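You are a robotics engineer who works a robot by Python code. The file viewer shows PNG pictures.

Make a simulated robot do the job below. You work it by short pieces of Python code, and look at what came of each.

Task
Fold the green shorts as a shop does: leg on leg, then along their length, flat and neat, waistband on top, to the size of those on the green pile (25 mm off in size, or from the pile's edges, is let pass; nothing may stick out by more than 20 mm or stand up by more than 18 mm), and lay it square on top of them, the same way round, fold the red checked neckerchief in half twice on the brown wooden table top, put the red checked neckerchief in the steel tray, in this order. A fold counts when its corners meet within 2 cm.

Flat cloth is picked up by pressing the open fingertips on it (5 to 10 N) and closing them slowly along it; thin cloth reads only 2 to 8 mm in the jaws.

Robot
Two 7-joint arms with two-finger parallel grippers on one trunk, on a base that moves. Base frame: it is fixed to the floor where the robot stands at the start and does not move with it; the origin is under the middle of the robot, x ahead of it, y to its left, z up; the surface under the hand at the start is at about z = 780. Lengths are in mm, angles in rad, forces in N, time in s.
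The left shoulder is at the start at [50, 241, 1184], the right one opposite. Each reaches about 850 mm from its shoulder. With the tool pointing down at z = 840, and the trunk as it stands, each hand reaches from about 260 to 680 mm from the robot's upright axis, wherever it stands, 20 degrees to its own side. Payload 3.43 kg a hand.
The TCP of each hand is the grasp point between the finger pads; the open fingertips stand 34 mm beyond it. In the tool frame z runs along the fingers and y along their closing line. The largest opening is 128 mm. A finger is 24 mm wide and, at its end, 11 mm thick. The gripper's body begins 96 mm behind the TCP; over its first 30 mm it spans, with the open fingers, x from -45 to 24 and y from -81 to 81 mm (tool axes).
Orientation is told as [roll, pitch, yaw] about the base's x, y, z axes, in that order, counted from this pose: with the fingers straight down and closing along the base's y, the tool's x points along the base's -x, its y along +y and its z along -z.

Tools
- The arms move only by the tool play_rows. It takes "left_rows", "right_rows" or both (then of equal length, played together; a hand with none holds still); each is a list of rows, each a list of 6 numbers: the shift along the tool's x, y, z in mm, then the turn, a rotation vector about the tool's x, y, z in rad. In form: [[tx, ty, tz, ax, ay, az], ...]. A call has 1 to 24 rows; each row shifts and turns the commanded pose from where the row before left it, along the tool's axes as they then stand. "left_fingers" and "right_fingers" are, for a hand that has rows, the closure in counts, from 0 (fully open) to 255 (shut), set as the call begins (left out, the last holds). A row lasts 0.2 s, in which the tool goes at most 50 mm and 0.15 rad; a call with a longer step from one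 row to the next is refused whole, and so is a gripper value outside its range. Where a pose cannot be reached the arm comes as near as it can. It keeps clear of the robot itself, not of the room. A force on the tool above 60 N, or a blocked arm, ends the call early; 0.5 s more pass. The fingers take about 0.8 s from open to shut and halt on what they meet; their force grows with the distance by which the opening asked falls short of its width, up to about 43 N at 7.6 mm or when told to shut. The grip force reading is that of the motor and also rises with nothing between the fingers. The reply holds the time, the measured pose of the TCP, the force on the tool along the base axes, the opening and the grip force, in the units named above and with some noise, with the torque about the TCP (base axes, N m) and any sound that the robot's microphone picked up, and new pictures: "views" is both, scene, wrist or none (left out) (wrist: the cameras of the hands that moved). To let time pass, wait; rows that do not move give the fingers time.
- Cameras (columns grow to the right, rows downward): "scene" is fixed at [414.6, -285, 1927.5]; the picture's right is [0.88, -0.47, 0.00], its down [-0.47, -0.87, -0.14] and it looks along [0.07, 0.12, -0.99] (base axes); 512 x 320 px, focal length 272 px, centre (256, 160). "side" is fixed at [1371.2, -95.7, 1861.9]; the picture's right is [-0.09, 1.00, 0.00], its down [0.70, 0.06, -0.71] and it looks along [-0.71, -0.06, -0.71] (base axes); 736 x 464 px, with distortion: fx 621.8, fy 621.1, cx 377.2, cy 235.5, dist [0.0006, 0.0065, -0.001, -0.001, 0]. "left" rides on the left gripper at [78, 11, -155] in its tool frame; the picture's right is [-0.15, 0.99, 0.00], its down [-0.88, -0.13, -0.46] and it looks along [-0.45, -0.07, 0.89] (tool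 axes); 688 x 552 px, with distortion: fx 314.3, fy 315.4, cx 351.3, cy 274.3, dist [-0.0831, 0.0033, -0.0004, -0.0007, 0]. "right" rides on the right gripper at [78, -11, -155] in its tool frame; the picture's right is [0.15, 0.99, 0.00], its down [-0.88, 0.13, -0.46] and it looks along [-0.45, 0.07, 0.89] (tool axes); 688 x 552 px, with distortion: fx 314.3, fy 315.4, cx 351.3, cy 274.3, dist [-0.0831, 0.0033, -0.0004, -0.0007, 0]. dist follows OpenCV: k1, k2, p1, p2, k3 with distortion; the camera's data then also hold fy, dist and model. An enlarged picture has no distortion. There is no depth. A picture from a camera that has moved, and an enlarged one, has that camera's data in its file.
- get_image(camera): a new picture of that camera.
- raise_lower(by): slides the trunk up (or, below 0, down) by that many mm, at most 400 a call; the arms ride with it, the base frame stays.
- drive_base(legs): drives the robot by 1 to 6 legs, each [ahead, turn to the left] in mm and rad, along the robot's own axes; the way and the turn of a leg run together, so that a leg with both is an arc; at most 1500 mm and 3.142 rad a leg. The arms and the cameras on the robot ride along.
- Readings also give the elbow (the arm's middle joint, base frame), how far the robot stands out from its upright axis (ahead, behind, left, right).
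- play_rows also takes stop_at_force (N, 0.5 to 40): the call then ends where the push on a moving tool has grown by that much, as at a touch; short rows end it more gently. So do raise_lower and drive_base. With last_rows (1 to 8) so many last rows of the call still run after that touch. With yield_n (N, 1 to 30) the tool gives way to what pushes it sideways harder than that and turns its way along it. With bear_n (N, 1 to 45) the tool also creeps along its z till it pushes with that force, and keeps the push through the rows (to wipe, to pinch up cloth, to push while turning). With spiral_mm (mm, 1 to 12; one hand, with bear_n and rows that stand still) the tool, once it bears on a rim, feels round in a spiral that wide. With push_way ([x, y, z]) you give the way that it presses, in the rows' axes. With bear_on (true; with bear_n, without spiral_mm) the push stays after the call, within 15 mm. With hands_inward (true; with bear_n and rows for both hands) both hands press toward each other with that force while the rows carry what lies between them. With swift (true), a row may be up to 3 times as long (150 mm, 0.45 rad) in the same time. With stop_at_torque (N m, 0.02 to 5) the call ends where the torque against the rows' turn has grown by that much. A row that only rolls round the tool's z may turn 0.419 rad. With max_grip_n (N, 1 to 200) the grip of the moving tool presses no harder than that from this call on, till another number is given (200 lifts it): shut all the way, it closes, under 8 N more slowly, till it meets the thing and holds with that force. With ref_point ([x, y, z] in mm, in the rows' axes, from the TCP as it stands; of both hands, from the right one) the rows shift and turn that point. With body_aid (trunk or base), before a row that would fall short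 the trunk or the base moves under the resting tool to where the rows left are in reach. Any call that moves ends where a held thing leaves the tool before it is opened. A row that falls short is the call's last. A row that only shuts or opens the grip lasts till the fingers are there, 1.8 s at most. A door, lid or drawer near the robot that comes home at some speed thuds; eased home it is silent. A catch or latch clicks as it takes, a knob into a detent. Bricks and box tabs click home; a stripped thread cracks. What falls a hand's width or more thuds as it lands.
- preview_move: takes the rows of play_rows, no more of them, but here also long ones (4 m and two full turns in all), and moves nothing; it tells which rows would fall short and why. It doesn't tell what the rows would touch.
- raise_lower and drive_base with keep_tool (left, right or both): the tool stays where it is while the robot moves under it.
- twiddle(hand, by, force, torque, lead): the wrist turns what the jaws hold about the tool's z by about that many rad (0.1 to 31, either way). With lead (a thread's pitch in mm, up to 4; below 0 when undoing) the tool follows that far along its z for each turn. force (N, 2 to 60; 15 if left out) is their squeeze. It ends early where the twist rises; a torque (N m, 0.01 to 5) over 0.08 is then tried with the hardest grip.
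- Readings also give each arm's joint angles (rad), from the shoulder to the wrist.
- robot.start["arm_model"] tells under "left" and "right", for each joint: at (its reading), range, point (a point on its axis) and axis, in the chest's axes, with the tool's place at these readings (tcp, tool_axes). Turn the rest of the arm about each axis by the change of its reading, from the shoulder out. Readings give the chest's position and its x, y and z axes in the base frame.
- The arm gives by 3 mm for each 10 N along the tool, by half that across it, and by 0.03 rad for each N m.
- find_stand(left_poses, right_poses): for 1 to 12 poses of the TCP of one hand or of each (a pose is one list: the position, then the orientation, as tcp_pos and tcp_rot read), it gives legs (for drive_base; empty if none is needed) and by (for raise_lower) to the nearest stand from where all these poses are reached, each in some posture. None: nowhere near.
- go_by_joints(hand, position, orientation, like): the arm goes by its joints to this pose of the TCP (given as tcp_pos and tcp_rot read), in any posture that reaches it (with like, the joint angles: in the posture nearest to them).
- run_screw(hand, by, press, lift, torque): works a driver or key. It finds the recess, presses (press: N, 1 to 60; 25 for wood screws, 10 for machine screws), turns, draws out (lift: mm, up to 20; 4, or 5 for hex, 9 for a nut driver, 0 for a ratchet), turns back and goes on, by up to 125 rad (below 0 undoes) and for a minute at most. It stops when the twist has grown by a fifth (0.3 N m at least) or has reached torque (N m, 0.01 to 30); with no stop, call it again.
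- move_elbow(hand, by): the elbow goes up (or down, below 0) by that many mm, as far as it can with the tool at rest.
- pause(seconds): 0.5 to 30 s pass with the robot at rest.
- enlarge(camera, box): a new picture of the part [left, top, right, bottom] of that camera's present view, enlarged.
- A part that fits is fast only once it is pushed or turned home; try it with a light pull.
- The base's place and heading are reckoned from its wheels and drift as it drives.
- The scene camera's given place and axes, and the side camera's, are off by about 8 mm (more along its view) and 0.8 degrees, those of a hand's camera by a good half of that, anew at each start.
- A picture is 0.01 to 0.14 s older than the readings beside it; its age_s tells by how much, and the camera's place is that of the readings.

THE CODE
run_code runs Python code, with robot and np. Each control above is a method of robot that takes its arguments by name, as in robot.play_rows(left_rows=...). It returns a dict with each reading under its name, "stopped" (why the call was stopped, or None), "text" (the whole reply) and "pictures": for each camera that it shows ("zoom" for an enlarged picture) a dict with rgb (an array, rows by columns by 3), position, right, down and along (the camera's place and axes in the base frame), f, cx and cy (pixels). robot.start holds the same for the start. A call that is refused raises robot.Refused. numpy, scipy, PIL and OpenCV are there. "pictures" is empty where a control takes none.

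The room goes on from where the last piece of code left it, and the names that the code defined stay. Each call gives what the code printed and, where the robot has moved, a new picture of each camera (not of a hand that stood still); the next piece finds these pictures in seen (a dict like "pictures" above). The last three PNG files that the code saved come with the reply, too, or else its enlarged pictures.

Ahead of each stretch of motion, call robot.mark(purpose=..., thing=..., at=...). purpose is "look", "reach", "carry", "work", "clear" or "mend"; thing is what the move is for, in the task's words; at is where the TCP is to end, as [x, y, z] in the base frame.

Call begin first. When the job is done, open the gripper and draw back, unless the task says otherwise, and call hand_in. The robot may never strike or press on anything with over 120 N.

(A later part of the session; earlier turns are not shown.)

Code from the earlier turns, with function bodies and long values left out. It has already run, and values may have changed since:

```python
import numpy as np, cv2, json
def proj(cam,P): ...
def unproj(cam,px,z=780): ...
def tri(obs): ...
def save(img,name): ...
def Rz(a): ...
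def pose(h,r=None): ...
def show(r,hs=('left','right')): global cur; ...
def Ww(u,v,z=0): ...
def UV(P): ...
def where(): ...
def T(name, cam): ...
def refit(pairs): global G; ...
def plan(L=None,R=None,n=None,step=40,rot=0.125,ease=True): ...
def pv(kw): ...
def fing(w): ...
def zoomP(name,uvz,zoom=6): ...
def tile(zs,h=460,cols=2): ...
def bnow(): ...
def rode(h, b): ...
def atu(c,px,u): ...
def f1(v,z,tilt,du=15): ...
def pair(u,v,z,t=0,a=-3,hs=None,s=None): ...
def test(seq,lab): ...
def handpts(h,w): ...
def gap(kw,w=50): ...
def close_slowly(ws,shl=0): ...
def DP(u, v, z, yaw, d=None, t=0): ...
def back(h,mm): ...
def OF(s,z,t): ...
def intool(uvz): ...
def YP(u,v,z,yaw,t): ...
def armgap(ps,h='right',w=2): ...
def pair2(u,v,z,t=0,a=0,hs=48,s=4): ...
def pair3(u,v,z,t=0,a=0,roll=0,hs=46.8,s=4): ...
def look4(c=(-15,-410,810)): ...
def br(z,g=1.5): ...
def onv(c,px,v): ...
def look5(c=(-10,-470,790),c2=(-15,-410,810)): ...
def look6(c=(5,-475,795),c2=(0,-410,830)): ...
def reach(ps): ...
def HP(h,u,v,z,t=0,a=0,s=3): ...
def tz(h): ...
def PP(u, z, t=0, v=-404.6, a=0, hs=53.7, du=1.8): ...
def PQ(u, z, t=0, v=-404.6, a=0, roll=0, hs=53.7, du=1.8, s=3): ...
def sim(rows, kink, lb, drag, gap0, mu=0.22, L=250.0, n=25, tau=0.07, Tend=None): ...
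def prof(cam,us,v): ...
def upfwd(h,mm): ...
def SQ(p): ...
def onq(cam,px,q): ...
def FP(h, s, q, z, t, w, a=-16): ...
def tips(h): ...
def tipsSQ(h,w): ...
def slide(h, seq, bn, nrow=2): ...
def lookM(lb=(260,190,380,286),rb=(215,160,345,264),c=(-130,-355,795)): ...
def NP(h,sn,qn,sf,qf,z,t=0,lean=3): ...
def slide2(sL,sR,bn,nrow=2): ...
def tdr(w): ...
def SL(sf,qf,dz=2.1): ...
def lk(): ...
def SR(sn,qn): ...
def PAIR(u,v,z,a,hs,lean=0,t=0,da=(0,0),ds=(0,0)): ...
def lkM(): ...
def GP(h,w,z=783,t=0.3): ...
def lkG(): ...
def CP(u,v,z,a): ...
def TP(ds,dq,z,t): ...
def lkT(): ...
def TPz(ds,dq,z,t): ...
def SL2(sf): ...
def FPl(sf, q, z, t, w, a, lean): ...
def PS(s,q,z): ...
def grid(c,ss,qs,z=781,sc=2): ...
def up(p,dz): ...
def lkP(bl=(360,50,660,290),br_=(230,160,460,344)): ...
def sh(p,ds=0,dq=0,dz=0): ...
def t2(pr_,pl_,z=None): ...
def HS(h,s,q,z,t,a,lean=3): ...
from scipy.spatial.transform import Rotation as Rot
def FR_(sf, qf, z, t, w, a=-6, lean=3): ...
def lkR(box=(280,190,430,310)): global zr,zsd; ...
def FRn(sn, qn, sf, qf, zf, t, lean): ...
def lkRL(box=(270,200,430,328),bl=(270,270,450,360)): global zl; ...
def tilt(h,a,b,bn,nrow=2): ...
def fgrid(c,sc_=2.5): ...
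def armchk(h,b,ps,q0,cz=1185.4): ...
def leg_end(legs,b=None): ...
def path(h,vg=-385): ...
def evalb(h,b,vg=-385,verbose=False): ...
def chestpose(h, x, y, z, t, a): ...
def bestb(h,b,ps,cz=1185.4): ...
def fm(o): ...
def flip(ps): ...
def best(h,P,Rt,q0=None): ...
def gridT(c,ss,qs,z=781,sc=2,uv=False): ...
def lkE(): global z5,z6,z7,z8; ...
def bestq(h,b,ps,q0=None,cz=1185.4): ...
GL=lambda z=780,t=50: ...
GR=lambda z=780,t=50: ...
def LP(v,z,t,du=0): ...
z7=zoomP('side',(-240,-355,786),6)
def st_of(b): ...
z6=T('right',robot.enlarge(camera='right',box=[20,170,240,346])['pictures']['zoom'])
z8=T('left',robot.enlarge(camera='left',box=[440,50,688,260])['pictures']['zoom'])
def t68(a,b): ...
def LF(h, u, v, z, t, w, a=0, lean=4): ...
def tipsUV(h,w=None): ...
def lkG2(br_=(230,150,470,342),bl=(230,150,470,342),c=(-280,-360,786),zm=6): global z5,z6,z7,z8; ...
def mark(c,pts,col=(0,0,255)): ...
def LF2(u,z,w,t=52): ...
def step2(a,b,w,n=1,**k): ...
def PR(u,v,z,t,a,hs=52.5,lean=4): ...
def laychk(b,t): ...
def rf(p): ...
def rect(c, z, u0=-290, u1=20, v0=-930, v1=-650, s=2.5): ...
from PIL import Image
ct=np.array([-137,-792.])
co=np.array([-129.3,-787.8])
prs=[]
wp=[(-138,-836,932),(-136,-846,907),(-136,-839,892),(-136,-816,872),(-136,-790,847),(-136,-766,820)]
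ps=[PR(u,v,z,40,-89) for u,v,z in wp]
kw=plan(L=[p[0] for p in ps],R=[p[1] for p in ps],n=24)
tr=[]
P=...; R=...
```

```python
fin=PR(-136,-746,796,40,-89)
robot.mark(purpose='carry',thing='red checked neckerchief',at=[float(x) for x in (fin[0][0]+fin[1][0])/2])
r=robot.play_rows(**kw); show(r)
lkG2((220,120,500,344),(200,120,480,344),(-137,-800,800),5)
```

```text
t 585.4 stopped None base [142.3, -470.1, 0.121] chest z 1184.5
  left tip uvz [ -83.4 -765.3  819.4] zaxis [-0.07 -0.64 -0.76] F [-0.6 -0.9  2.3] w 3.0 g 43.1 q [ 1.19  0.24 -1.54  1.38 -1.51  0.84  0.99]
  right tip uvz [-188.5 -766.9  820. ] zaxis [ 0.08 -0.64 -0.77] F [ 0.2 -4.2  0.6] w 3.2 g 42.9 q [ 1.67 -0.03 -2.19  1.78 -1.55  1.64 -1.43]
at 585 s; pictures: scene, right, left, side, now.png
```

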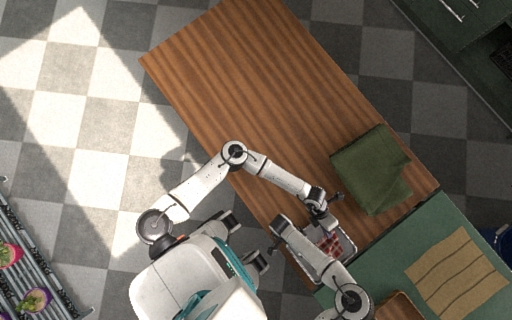

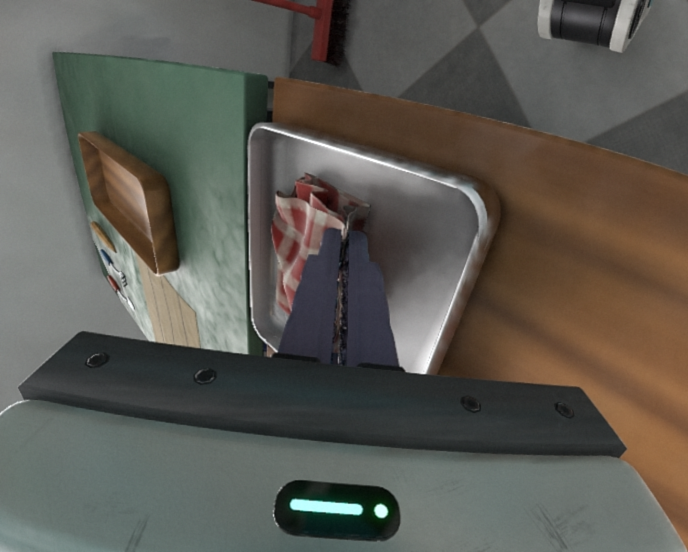

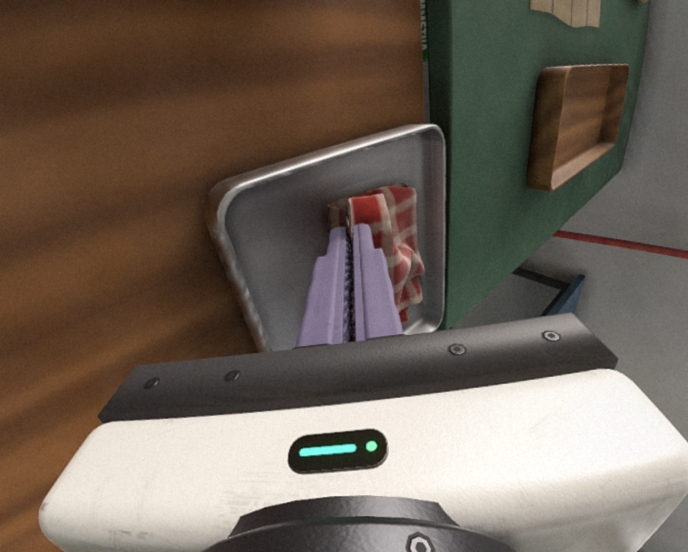

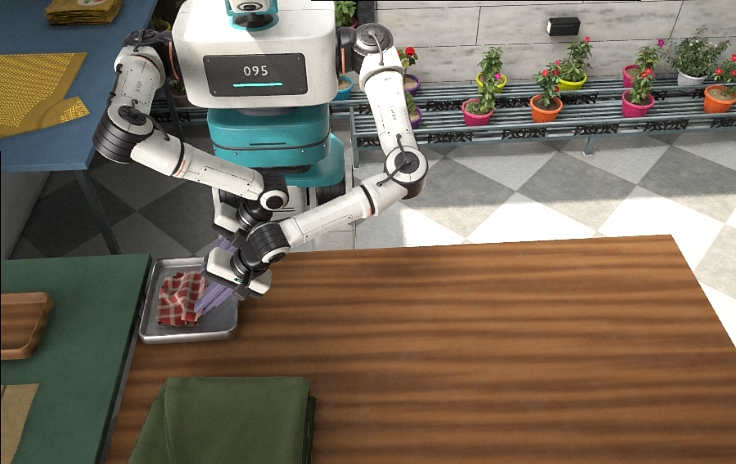

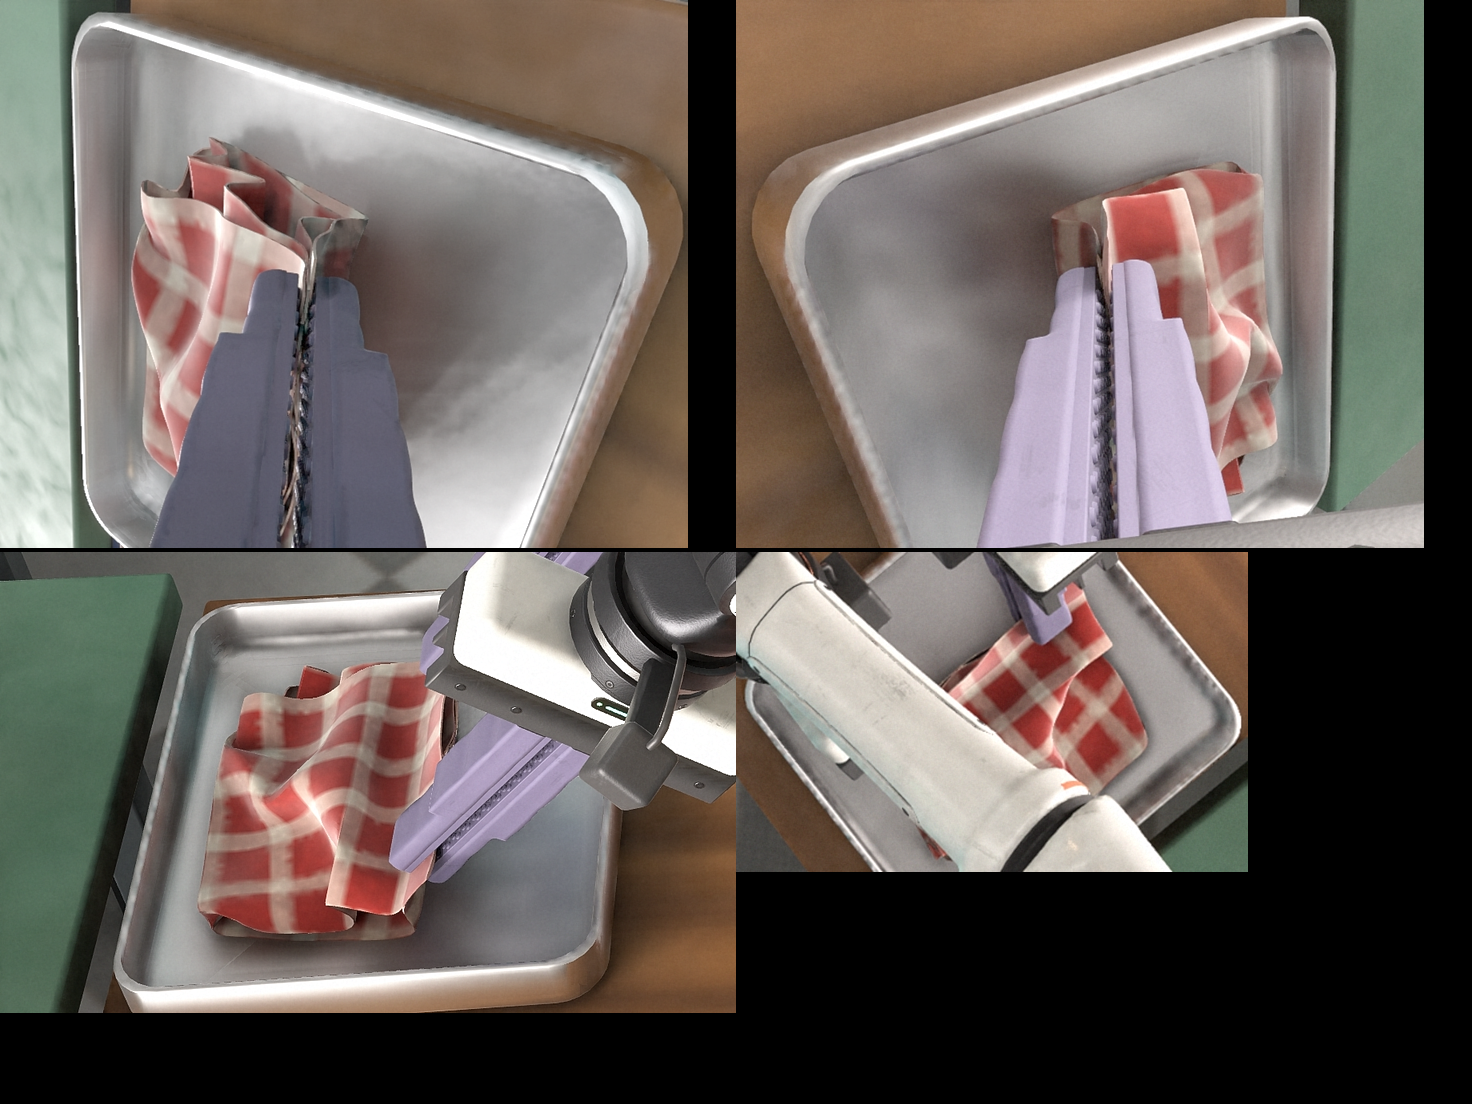

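```python
for nm,c,px in [('foldL side',z7,(212,380)),('foldL left',z8,(1240-736,168)),('foldR side',z7,(248,146)),('foldR right',z6,(143,183)),('bulge L',z7,(415,378)),('bulge left',z8,(1052-736,217)),('bulge right',z6,(367,210)),('inner R',z6,(213,140))]:
    print(nm,[unproj(c,px,z).round(0) for z in (783,795)])
print(tri([(z7,(212,380)),(z8,(504,168))]),tri([(z7,(248,146)),(z6,(143,183))]),tri([(z7,(415,378)),(z8,(316,217))]))
Image.fromarray(np.hstack([rect(z6,807),rect(z8,807)])).save('now.png')
za=zoomP('side',(-120,-805,795),8); save(tile([za,zoomP('scene',(-137,-800,795),10)]),'b.png')
```

```text
foldL side [array([ -75., -862.,  783.]), array([ -66., -857.,  795.])]
foldL left [array([ -78., -866.,  783.]), array([ -73., -852.,  795.])]
foldR side [array([-208., -870.,  783.]), array([-197., -865.,  795.])]
foldR right [array([-183., -882.,  783.]), array([-190., -867.,  795.])]
bulge L [array([ -70., -775.,  783.]), array([ -61., -772.,  795.])]
bulge left [array([ -69., -777.,  783.]), array([ -64., -769.,  795.])]
bulge right [array([-208., -778.,  783.]), array([-213., -770.,  795.])]
inner R [array([-210., -846.,  783.]), array([-214., -833.,  795.])]
[ -75.14 -861.76  785.23] [-192.02 -862.38  799.47] [ -66.57 -773.84  788.07]
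at 585 s; pictures: now.png, b.png
```

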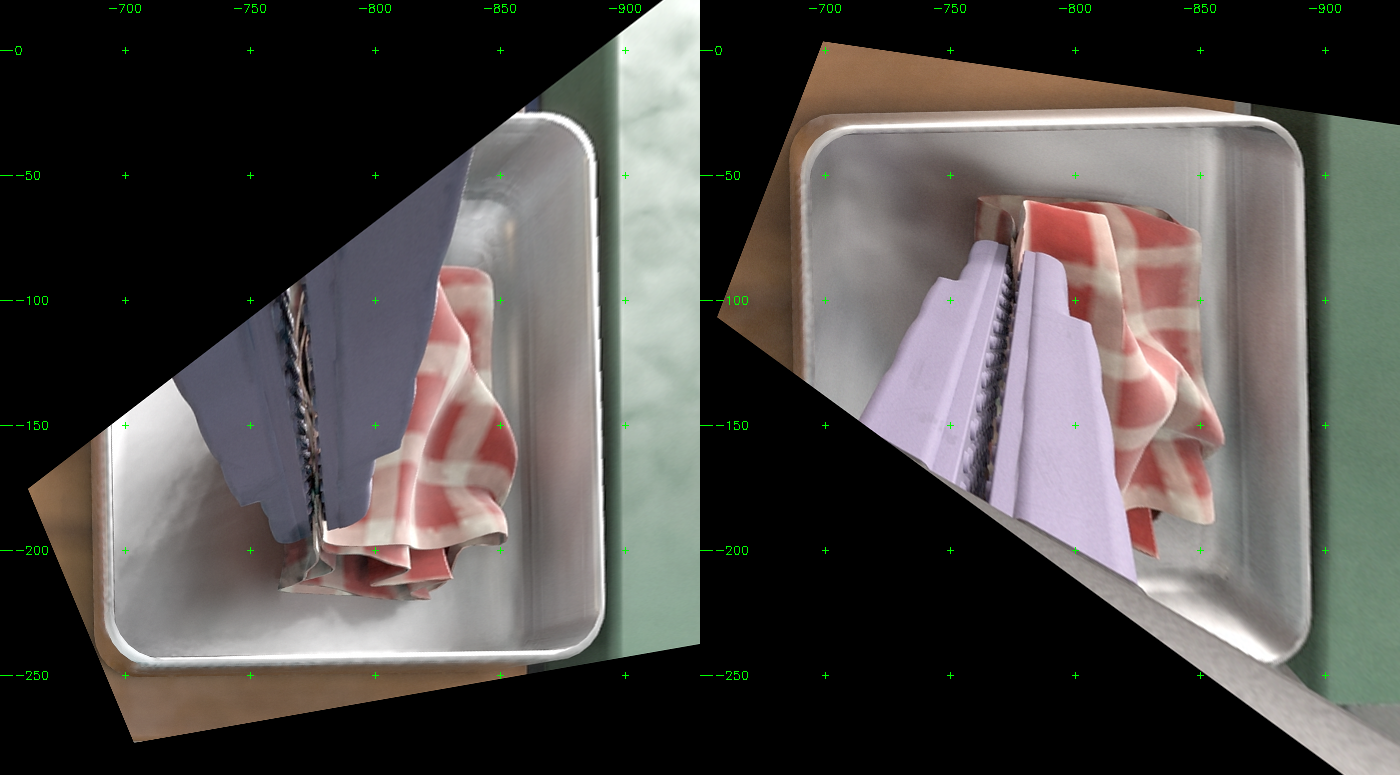

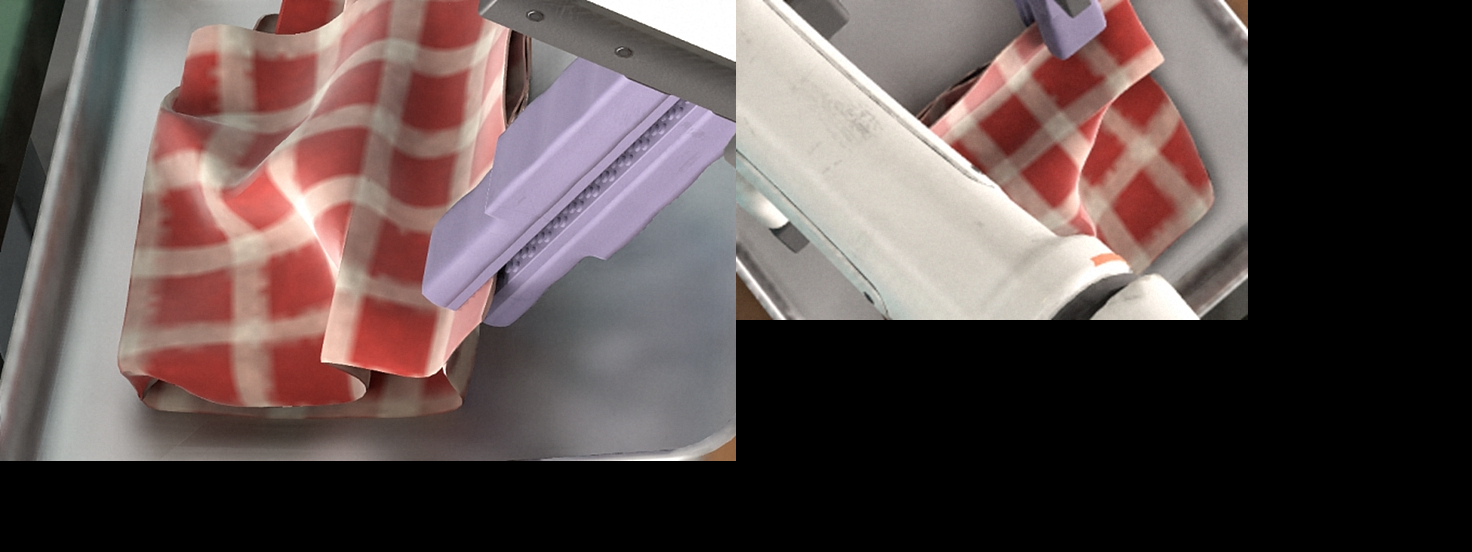

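```python
def clr(v,z,t,w,a=-89):
    o=[]
    for h,p in zip(('left','right'),PR(-136,v,z,t,a)):
        Q=np.array([UV(x) for x in handpts(h,w)@p[1].T+p[0]])
        m=Q[:,2]<809
        o.append((Q[:,2].min().round(1),(Q[m][:,1].max().round(1) if m.any() else None)))
    return o
for v,z,t,w in [(-734,806,40,3),(-734,798,40,3),(-734,798,40,16),(-732,799,40,16),(-732,798,35,16),(-732,798,30,16)]:
    print(v,z,t,w,clr(v,z,t,w))
wp=[(-136,-752,817),(-136,-740,811),(-136,-734,804),(-136,-733,799)]
ps=[PR(u,v,z,40,-89) for u,v,z in wp]
kw=plan(L=[p[0] for p in ps],R=[p[1] for p in ps],n=8)
pv(kw); print(gap(kw,4))
```

```text
-734 806 40 3 [(np.float64(797.3), np.float64(-717.2)), (np.float64(797.3), np.float64(-718.7))]
-734 798 40 3 [(np.float64(789.3), np.float64(-711.3)), (np.float64(789.3), np.float64(-712.7))]
-734 798 40 16 [(np.float64(785.1), np.float64(-700.3)), (np.float64(785.1), np.float64(-701.8))]
-732 799 40 16 [(np.float64(786.1), np.float64(-698.3)), (np.float64(786.1), np.float64(-699.8))]
-732 798 35 16 [(np.float64(786.4), np.float64(-704.6)), (np.float64(786.4), np.float64(-706.1))]
-732 798 30 16 [(np.float64(787.8), np.float64(-705.1)), (np.float64(787.8), np.float64(-706.6))]
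preview 8 rows 6.2 0.002 every row is in reach
[31. 31. 31. 31. 31. 31. 31. 31.]
at 585 s; pictures: scene, side
```

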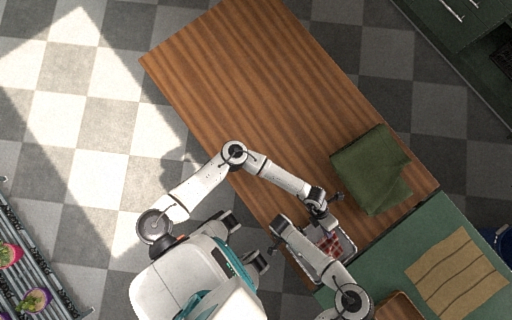

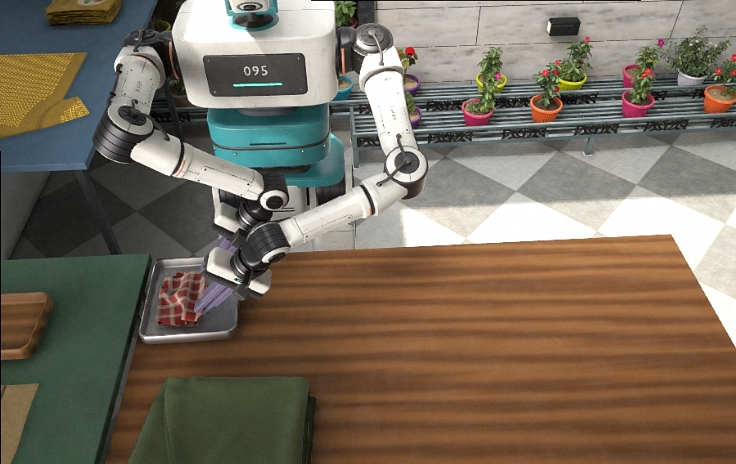

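```python
wp=[(-136,-752,817),(-136,-740,812),(-136,-734,806),(-136,-732,801)]
ps=[PR(u,v,z,40,-89) for u,v,z in wp]
kw=plan(L=[p[0] for p in ps],R=[p[1] for p in ps],n=7)
robot.mark(purpose='carry',thing='red checked neckerchief',at=[float(x) for x in (ps[-1][0][0]+ps[-1][1][0])/2])
r=robot.play_rows(**kw); show(r)
lkG2((220,120,500,344),(200,120,480,344),(-137,-800,800),5)
```

```text
t 587.3 stopped None base [142.3, -470.1, 0.121] chest z 1184.6
  left tip uvz [ -83.6 -731.2  800.8] zaxis [-0.06 -0.64 -0.77] F [ 0.  -2.4  0.7] w 3.0 g 43.2 q [ 1.15  0.33 -1.54  1.42 -1.5   0.83  0.92]
  right tip uvz [-188.6 -732.7  800.6] zaxis [ 0.07 -0.65 -0.76] F [-0.5 -3.8  1.6] w 3.2 g 42.5 q [ 1.59 -0.14 -2.19  1.63 -1.55  1.66 -1.45]
at 587 s; pictures: scene, right, left, side, now.png
```

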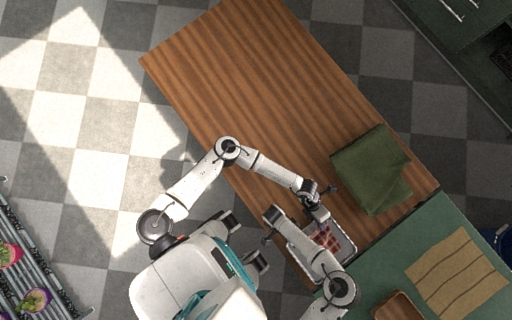

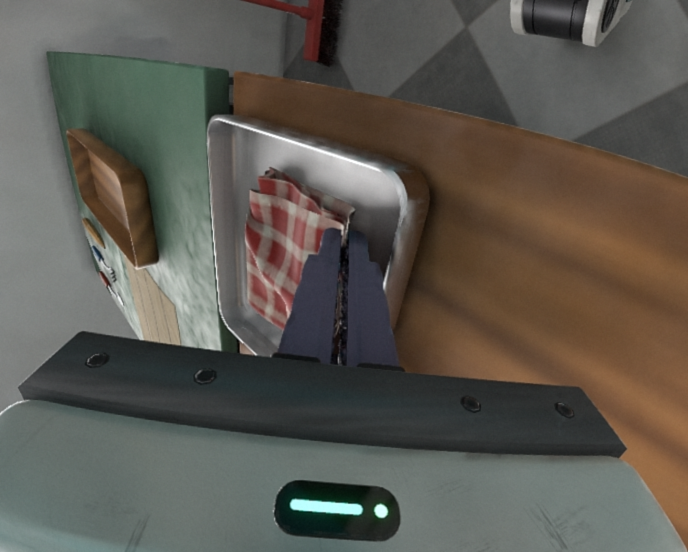

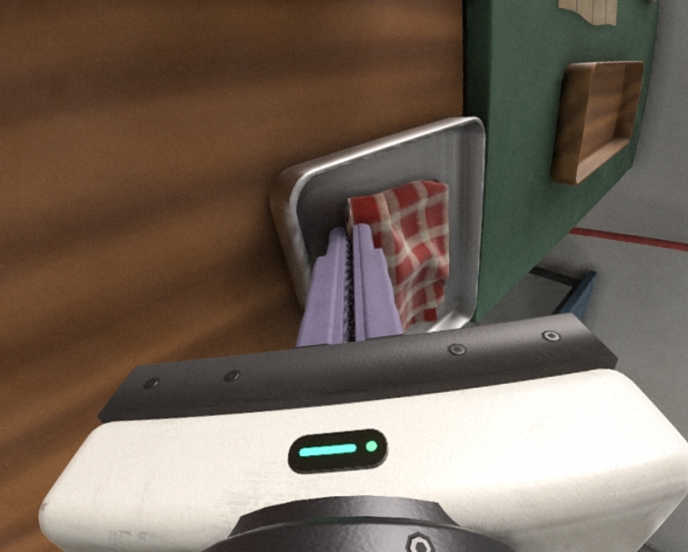

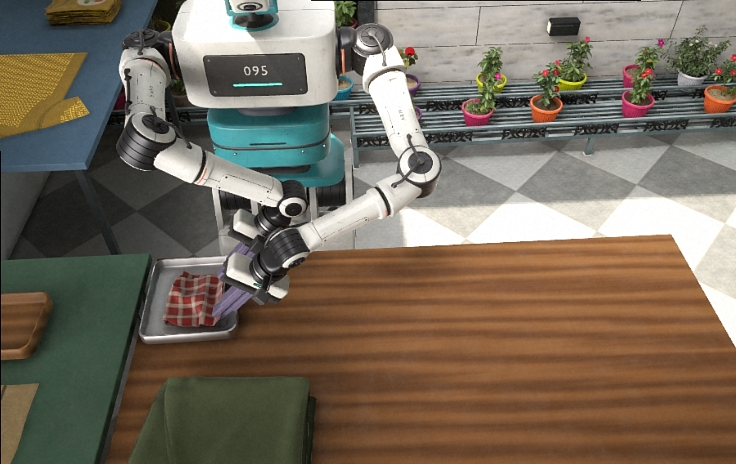

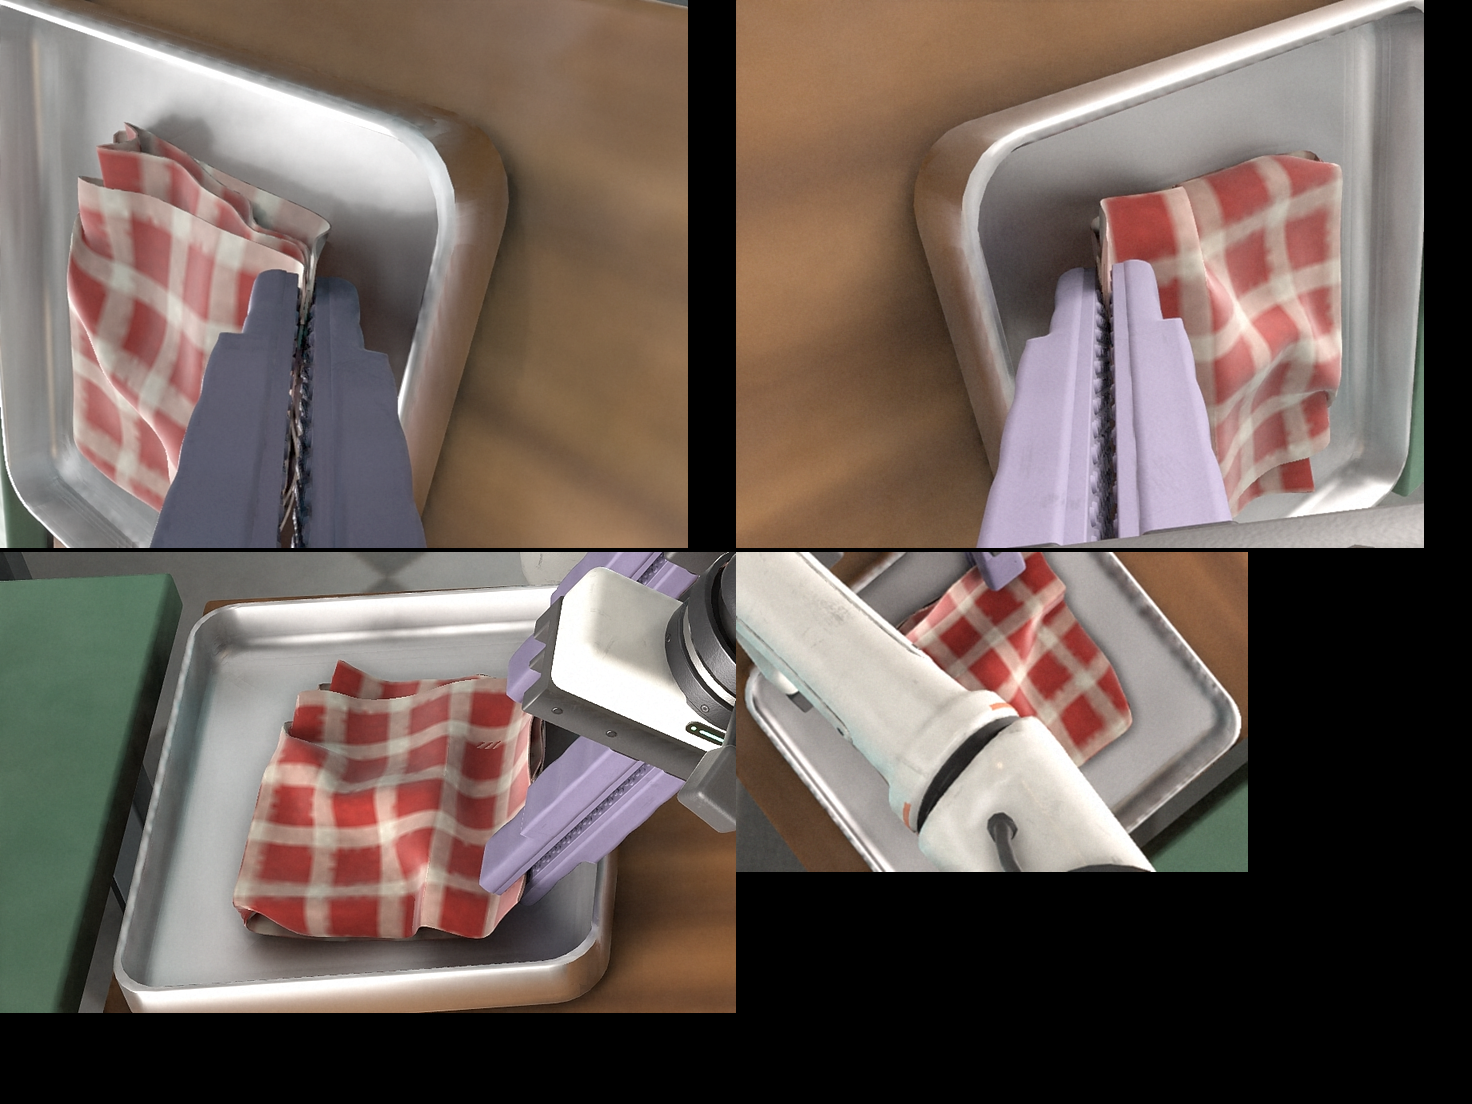

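```python
ps=PR(-136,-734.5,798,40,-89); print(clr(-734.5,798,40,16))
kw=plan(L=[ps[0]],R=[ps[1]],n=2)
for k in kw: kw[k]=list(kw[k])+[[0]*6]*2
robot.mark(purpose='clear',thing='red checked neckerchief',at=[float(x) for x in (ps[0][0]+ps[1][0])/2])
r=robot.play_rows(**kw,left_fingers=fing(15),right_fingers=fing(15)); show(r)
print(tipsUV('left'),tipsUV('right'))
lkG2((260,150,440,294),(260,150,440,294),(-137,-770,800),6)
```

```text
[(np.float64(785.1), np.float64(-700.8)), (np.float64(785.1), np.float64(-702.3))]
t 588.2 stopped None base [142.3, -470.1, 0.121] chest z 1184.5
  left tip uvz [ -83.4 -732.7  798.8] zaxis [-0.07 -0.64 -0.76] F [-1.6 -0.9 -0.2] w 15.0 g 0.0 q [ 1.15  0.32 -1.54  1.41 -1.49  0.84  0.9 ]
  right tip uvz [-188.  -735.8  797.8] zaxis [ 0.08 -0.64 -0.76] F [-0.6 -1.9  0.3] w 15.2 g 0.1 q [ 1.59 -0.13 -2.19  1.64 -1.56  1.65 -1.44]
[array([ -83.5, -727. ,  793.9]), array([ -83.3, -738.4,  803.6])] [array([-188.1, -730. ,  792.9]), array([-187.9, -741.7,  802.7])]
at 588 s; pictures: scene, right, left, side, now.png
```

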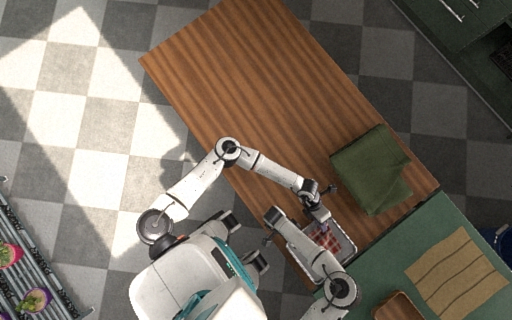

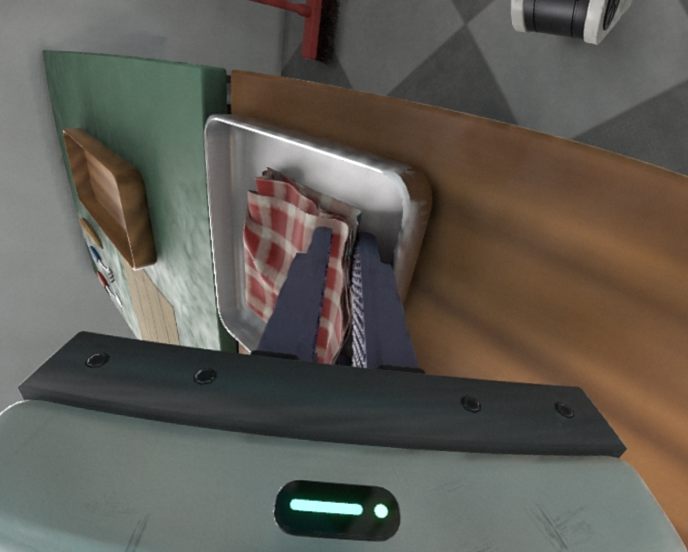

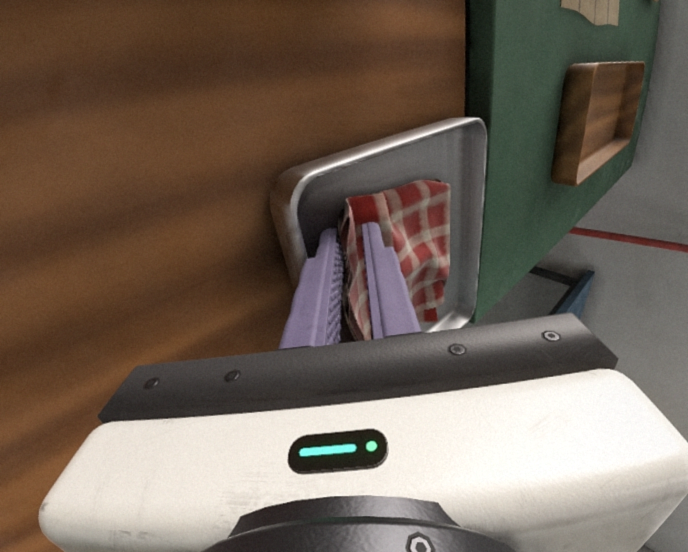

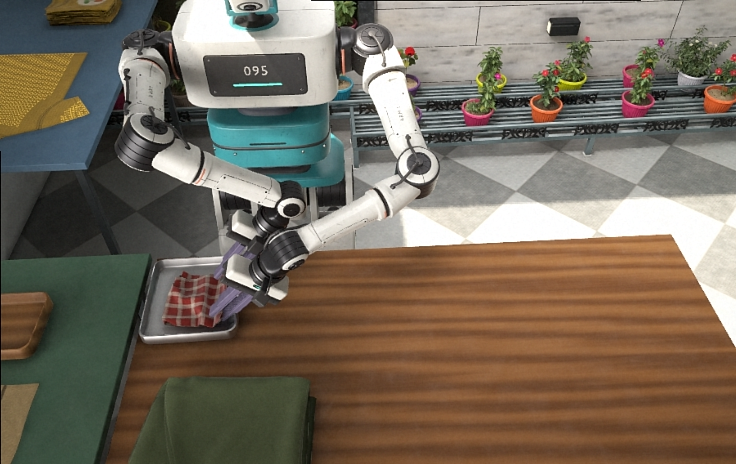

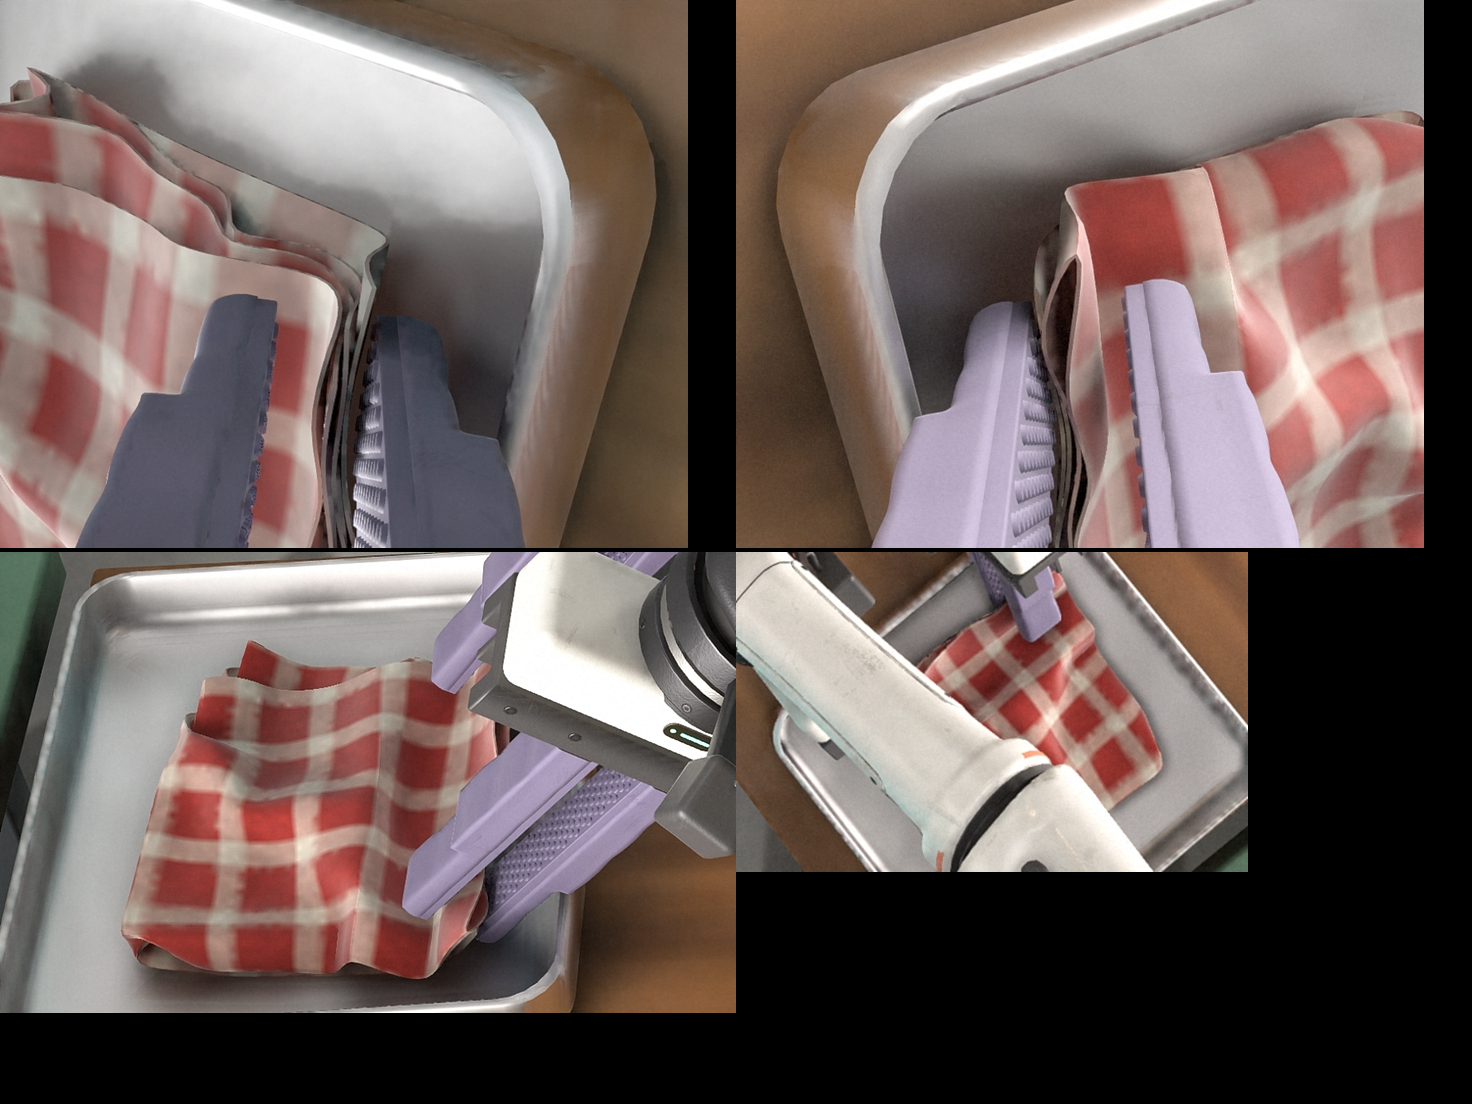

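```python
rows=[[0,0,-d,0,0,0] for d in (4,6,8,10,12,10)]
P,R=pose('right'); P2,R2=pose('left')
robot.mark(purpose='clear',thing='red checked neckerchief',at=[float(x) for x in (P+P2)/2-25*(R[:,2]+R2[:,2])])
r=robot.play_rows(left_rows=rows,right_rows=rows); show(r)
lkG2((230,150,450,326),(250,150,470,326),(-137,-770,790),6)
```

```text
t 590.0 stopped None base [142.3, -470.1, 0.121] chest z 1187.5
  left tip uvz [ -79.9 -701.2  836.6] zaxis [-0.07 -0.64 -0.76] F [-2.3 -2.3  0.3] w 15.0 g 0.0 q [ 1.2   0.42 -1.51  1.51 -1.45  0.89  0.91]
  right tip uvz [-192.3 -703.9  836.7] zaxis [ 0.08 -0.64 -0.76] F [-0.5 -4.4  0. ] w 15.2 g 0.2 q [ 1.65 -0.19 -2.11  1.61 -1.48  1.71 -1.45]
at 590 s; pictures: scene, right, left, side, now.png
```

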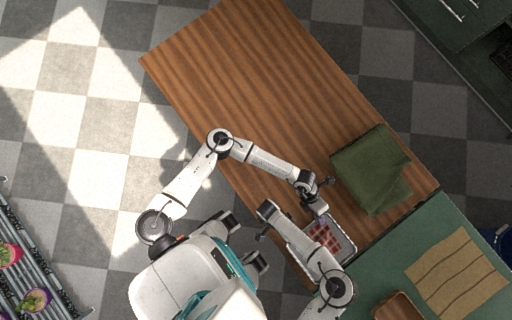

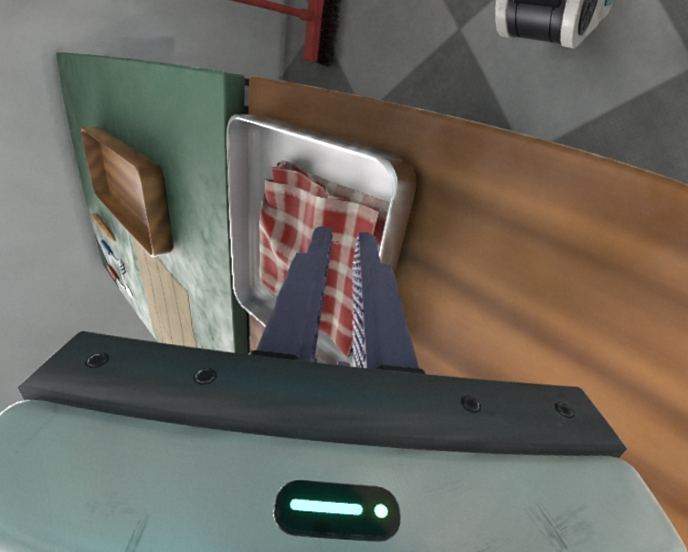

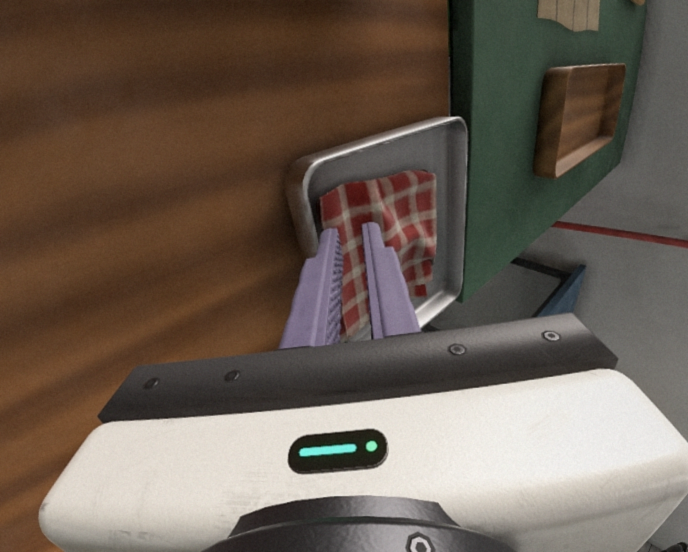

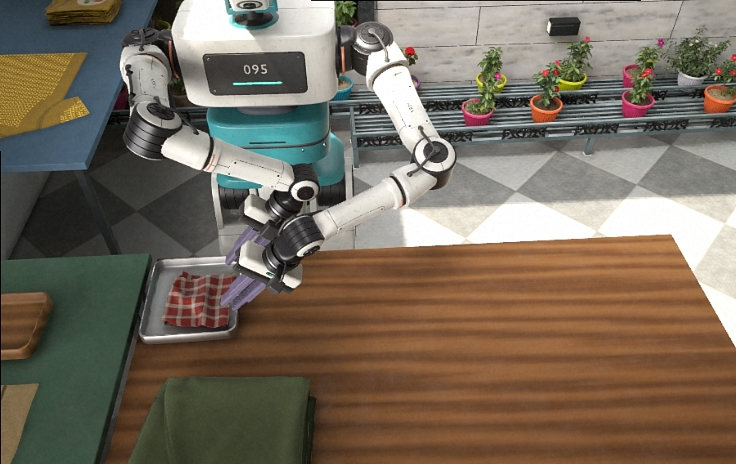

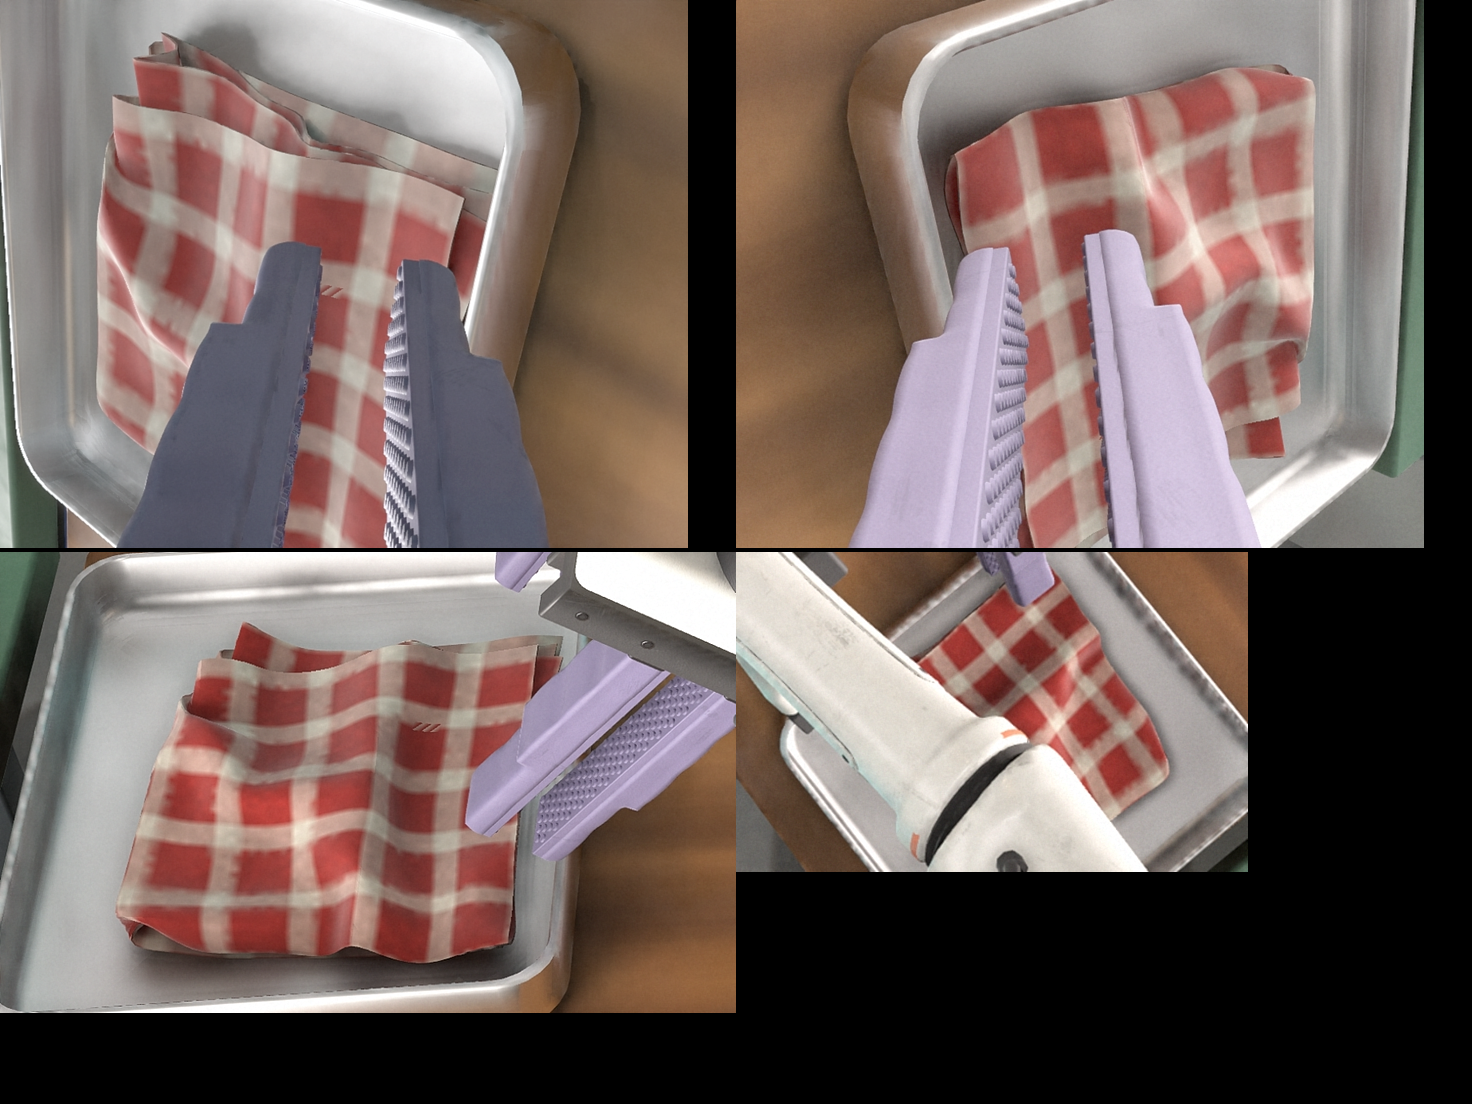

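```python
s1=zoomP('side',(-210,-715,785),20); s2=zoomP('side',(-70,-715,785),20)
pr=proj(T('right',seen['right']),(-212,-715,785)); print(pr)
r1=T('right',robot.enlarge(camera='right',box=[int(pr[0]-45),int(pr[1]-36),int(pr[0]+45),int(pr[1]+36)])['pictures']['zoom'])
pl=proj(T('left',seen['left']),(-70,-715,785))
l1=T('left',robot.enlarge(camera='left',box=[int(pl[0]-45),int(pl[1]-36),int(pl[0]+45),int(pl[1]+36)])['pictures']['zoom'])
save(tile([br(r1,1.3),br(l1,1.3),s1,s2]),'now.png')
```

```text
[382.54 200.49]
at 590 s; pictures: now.png
```

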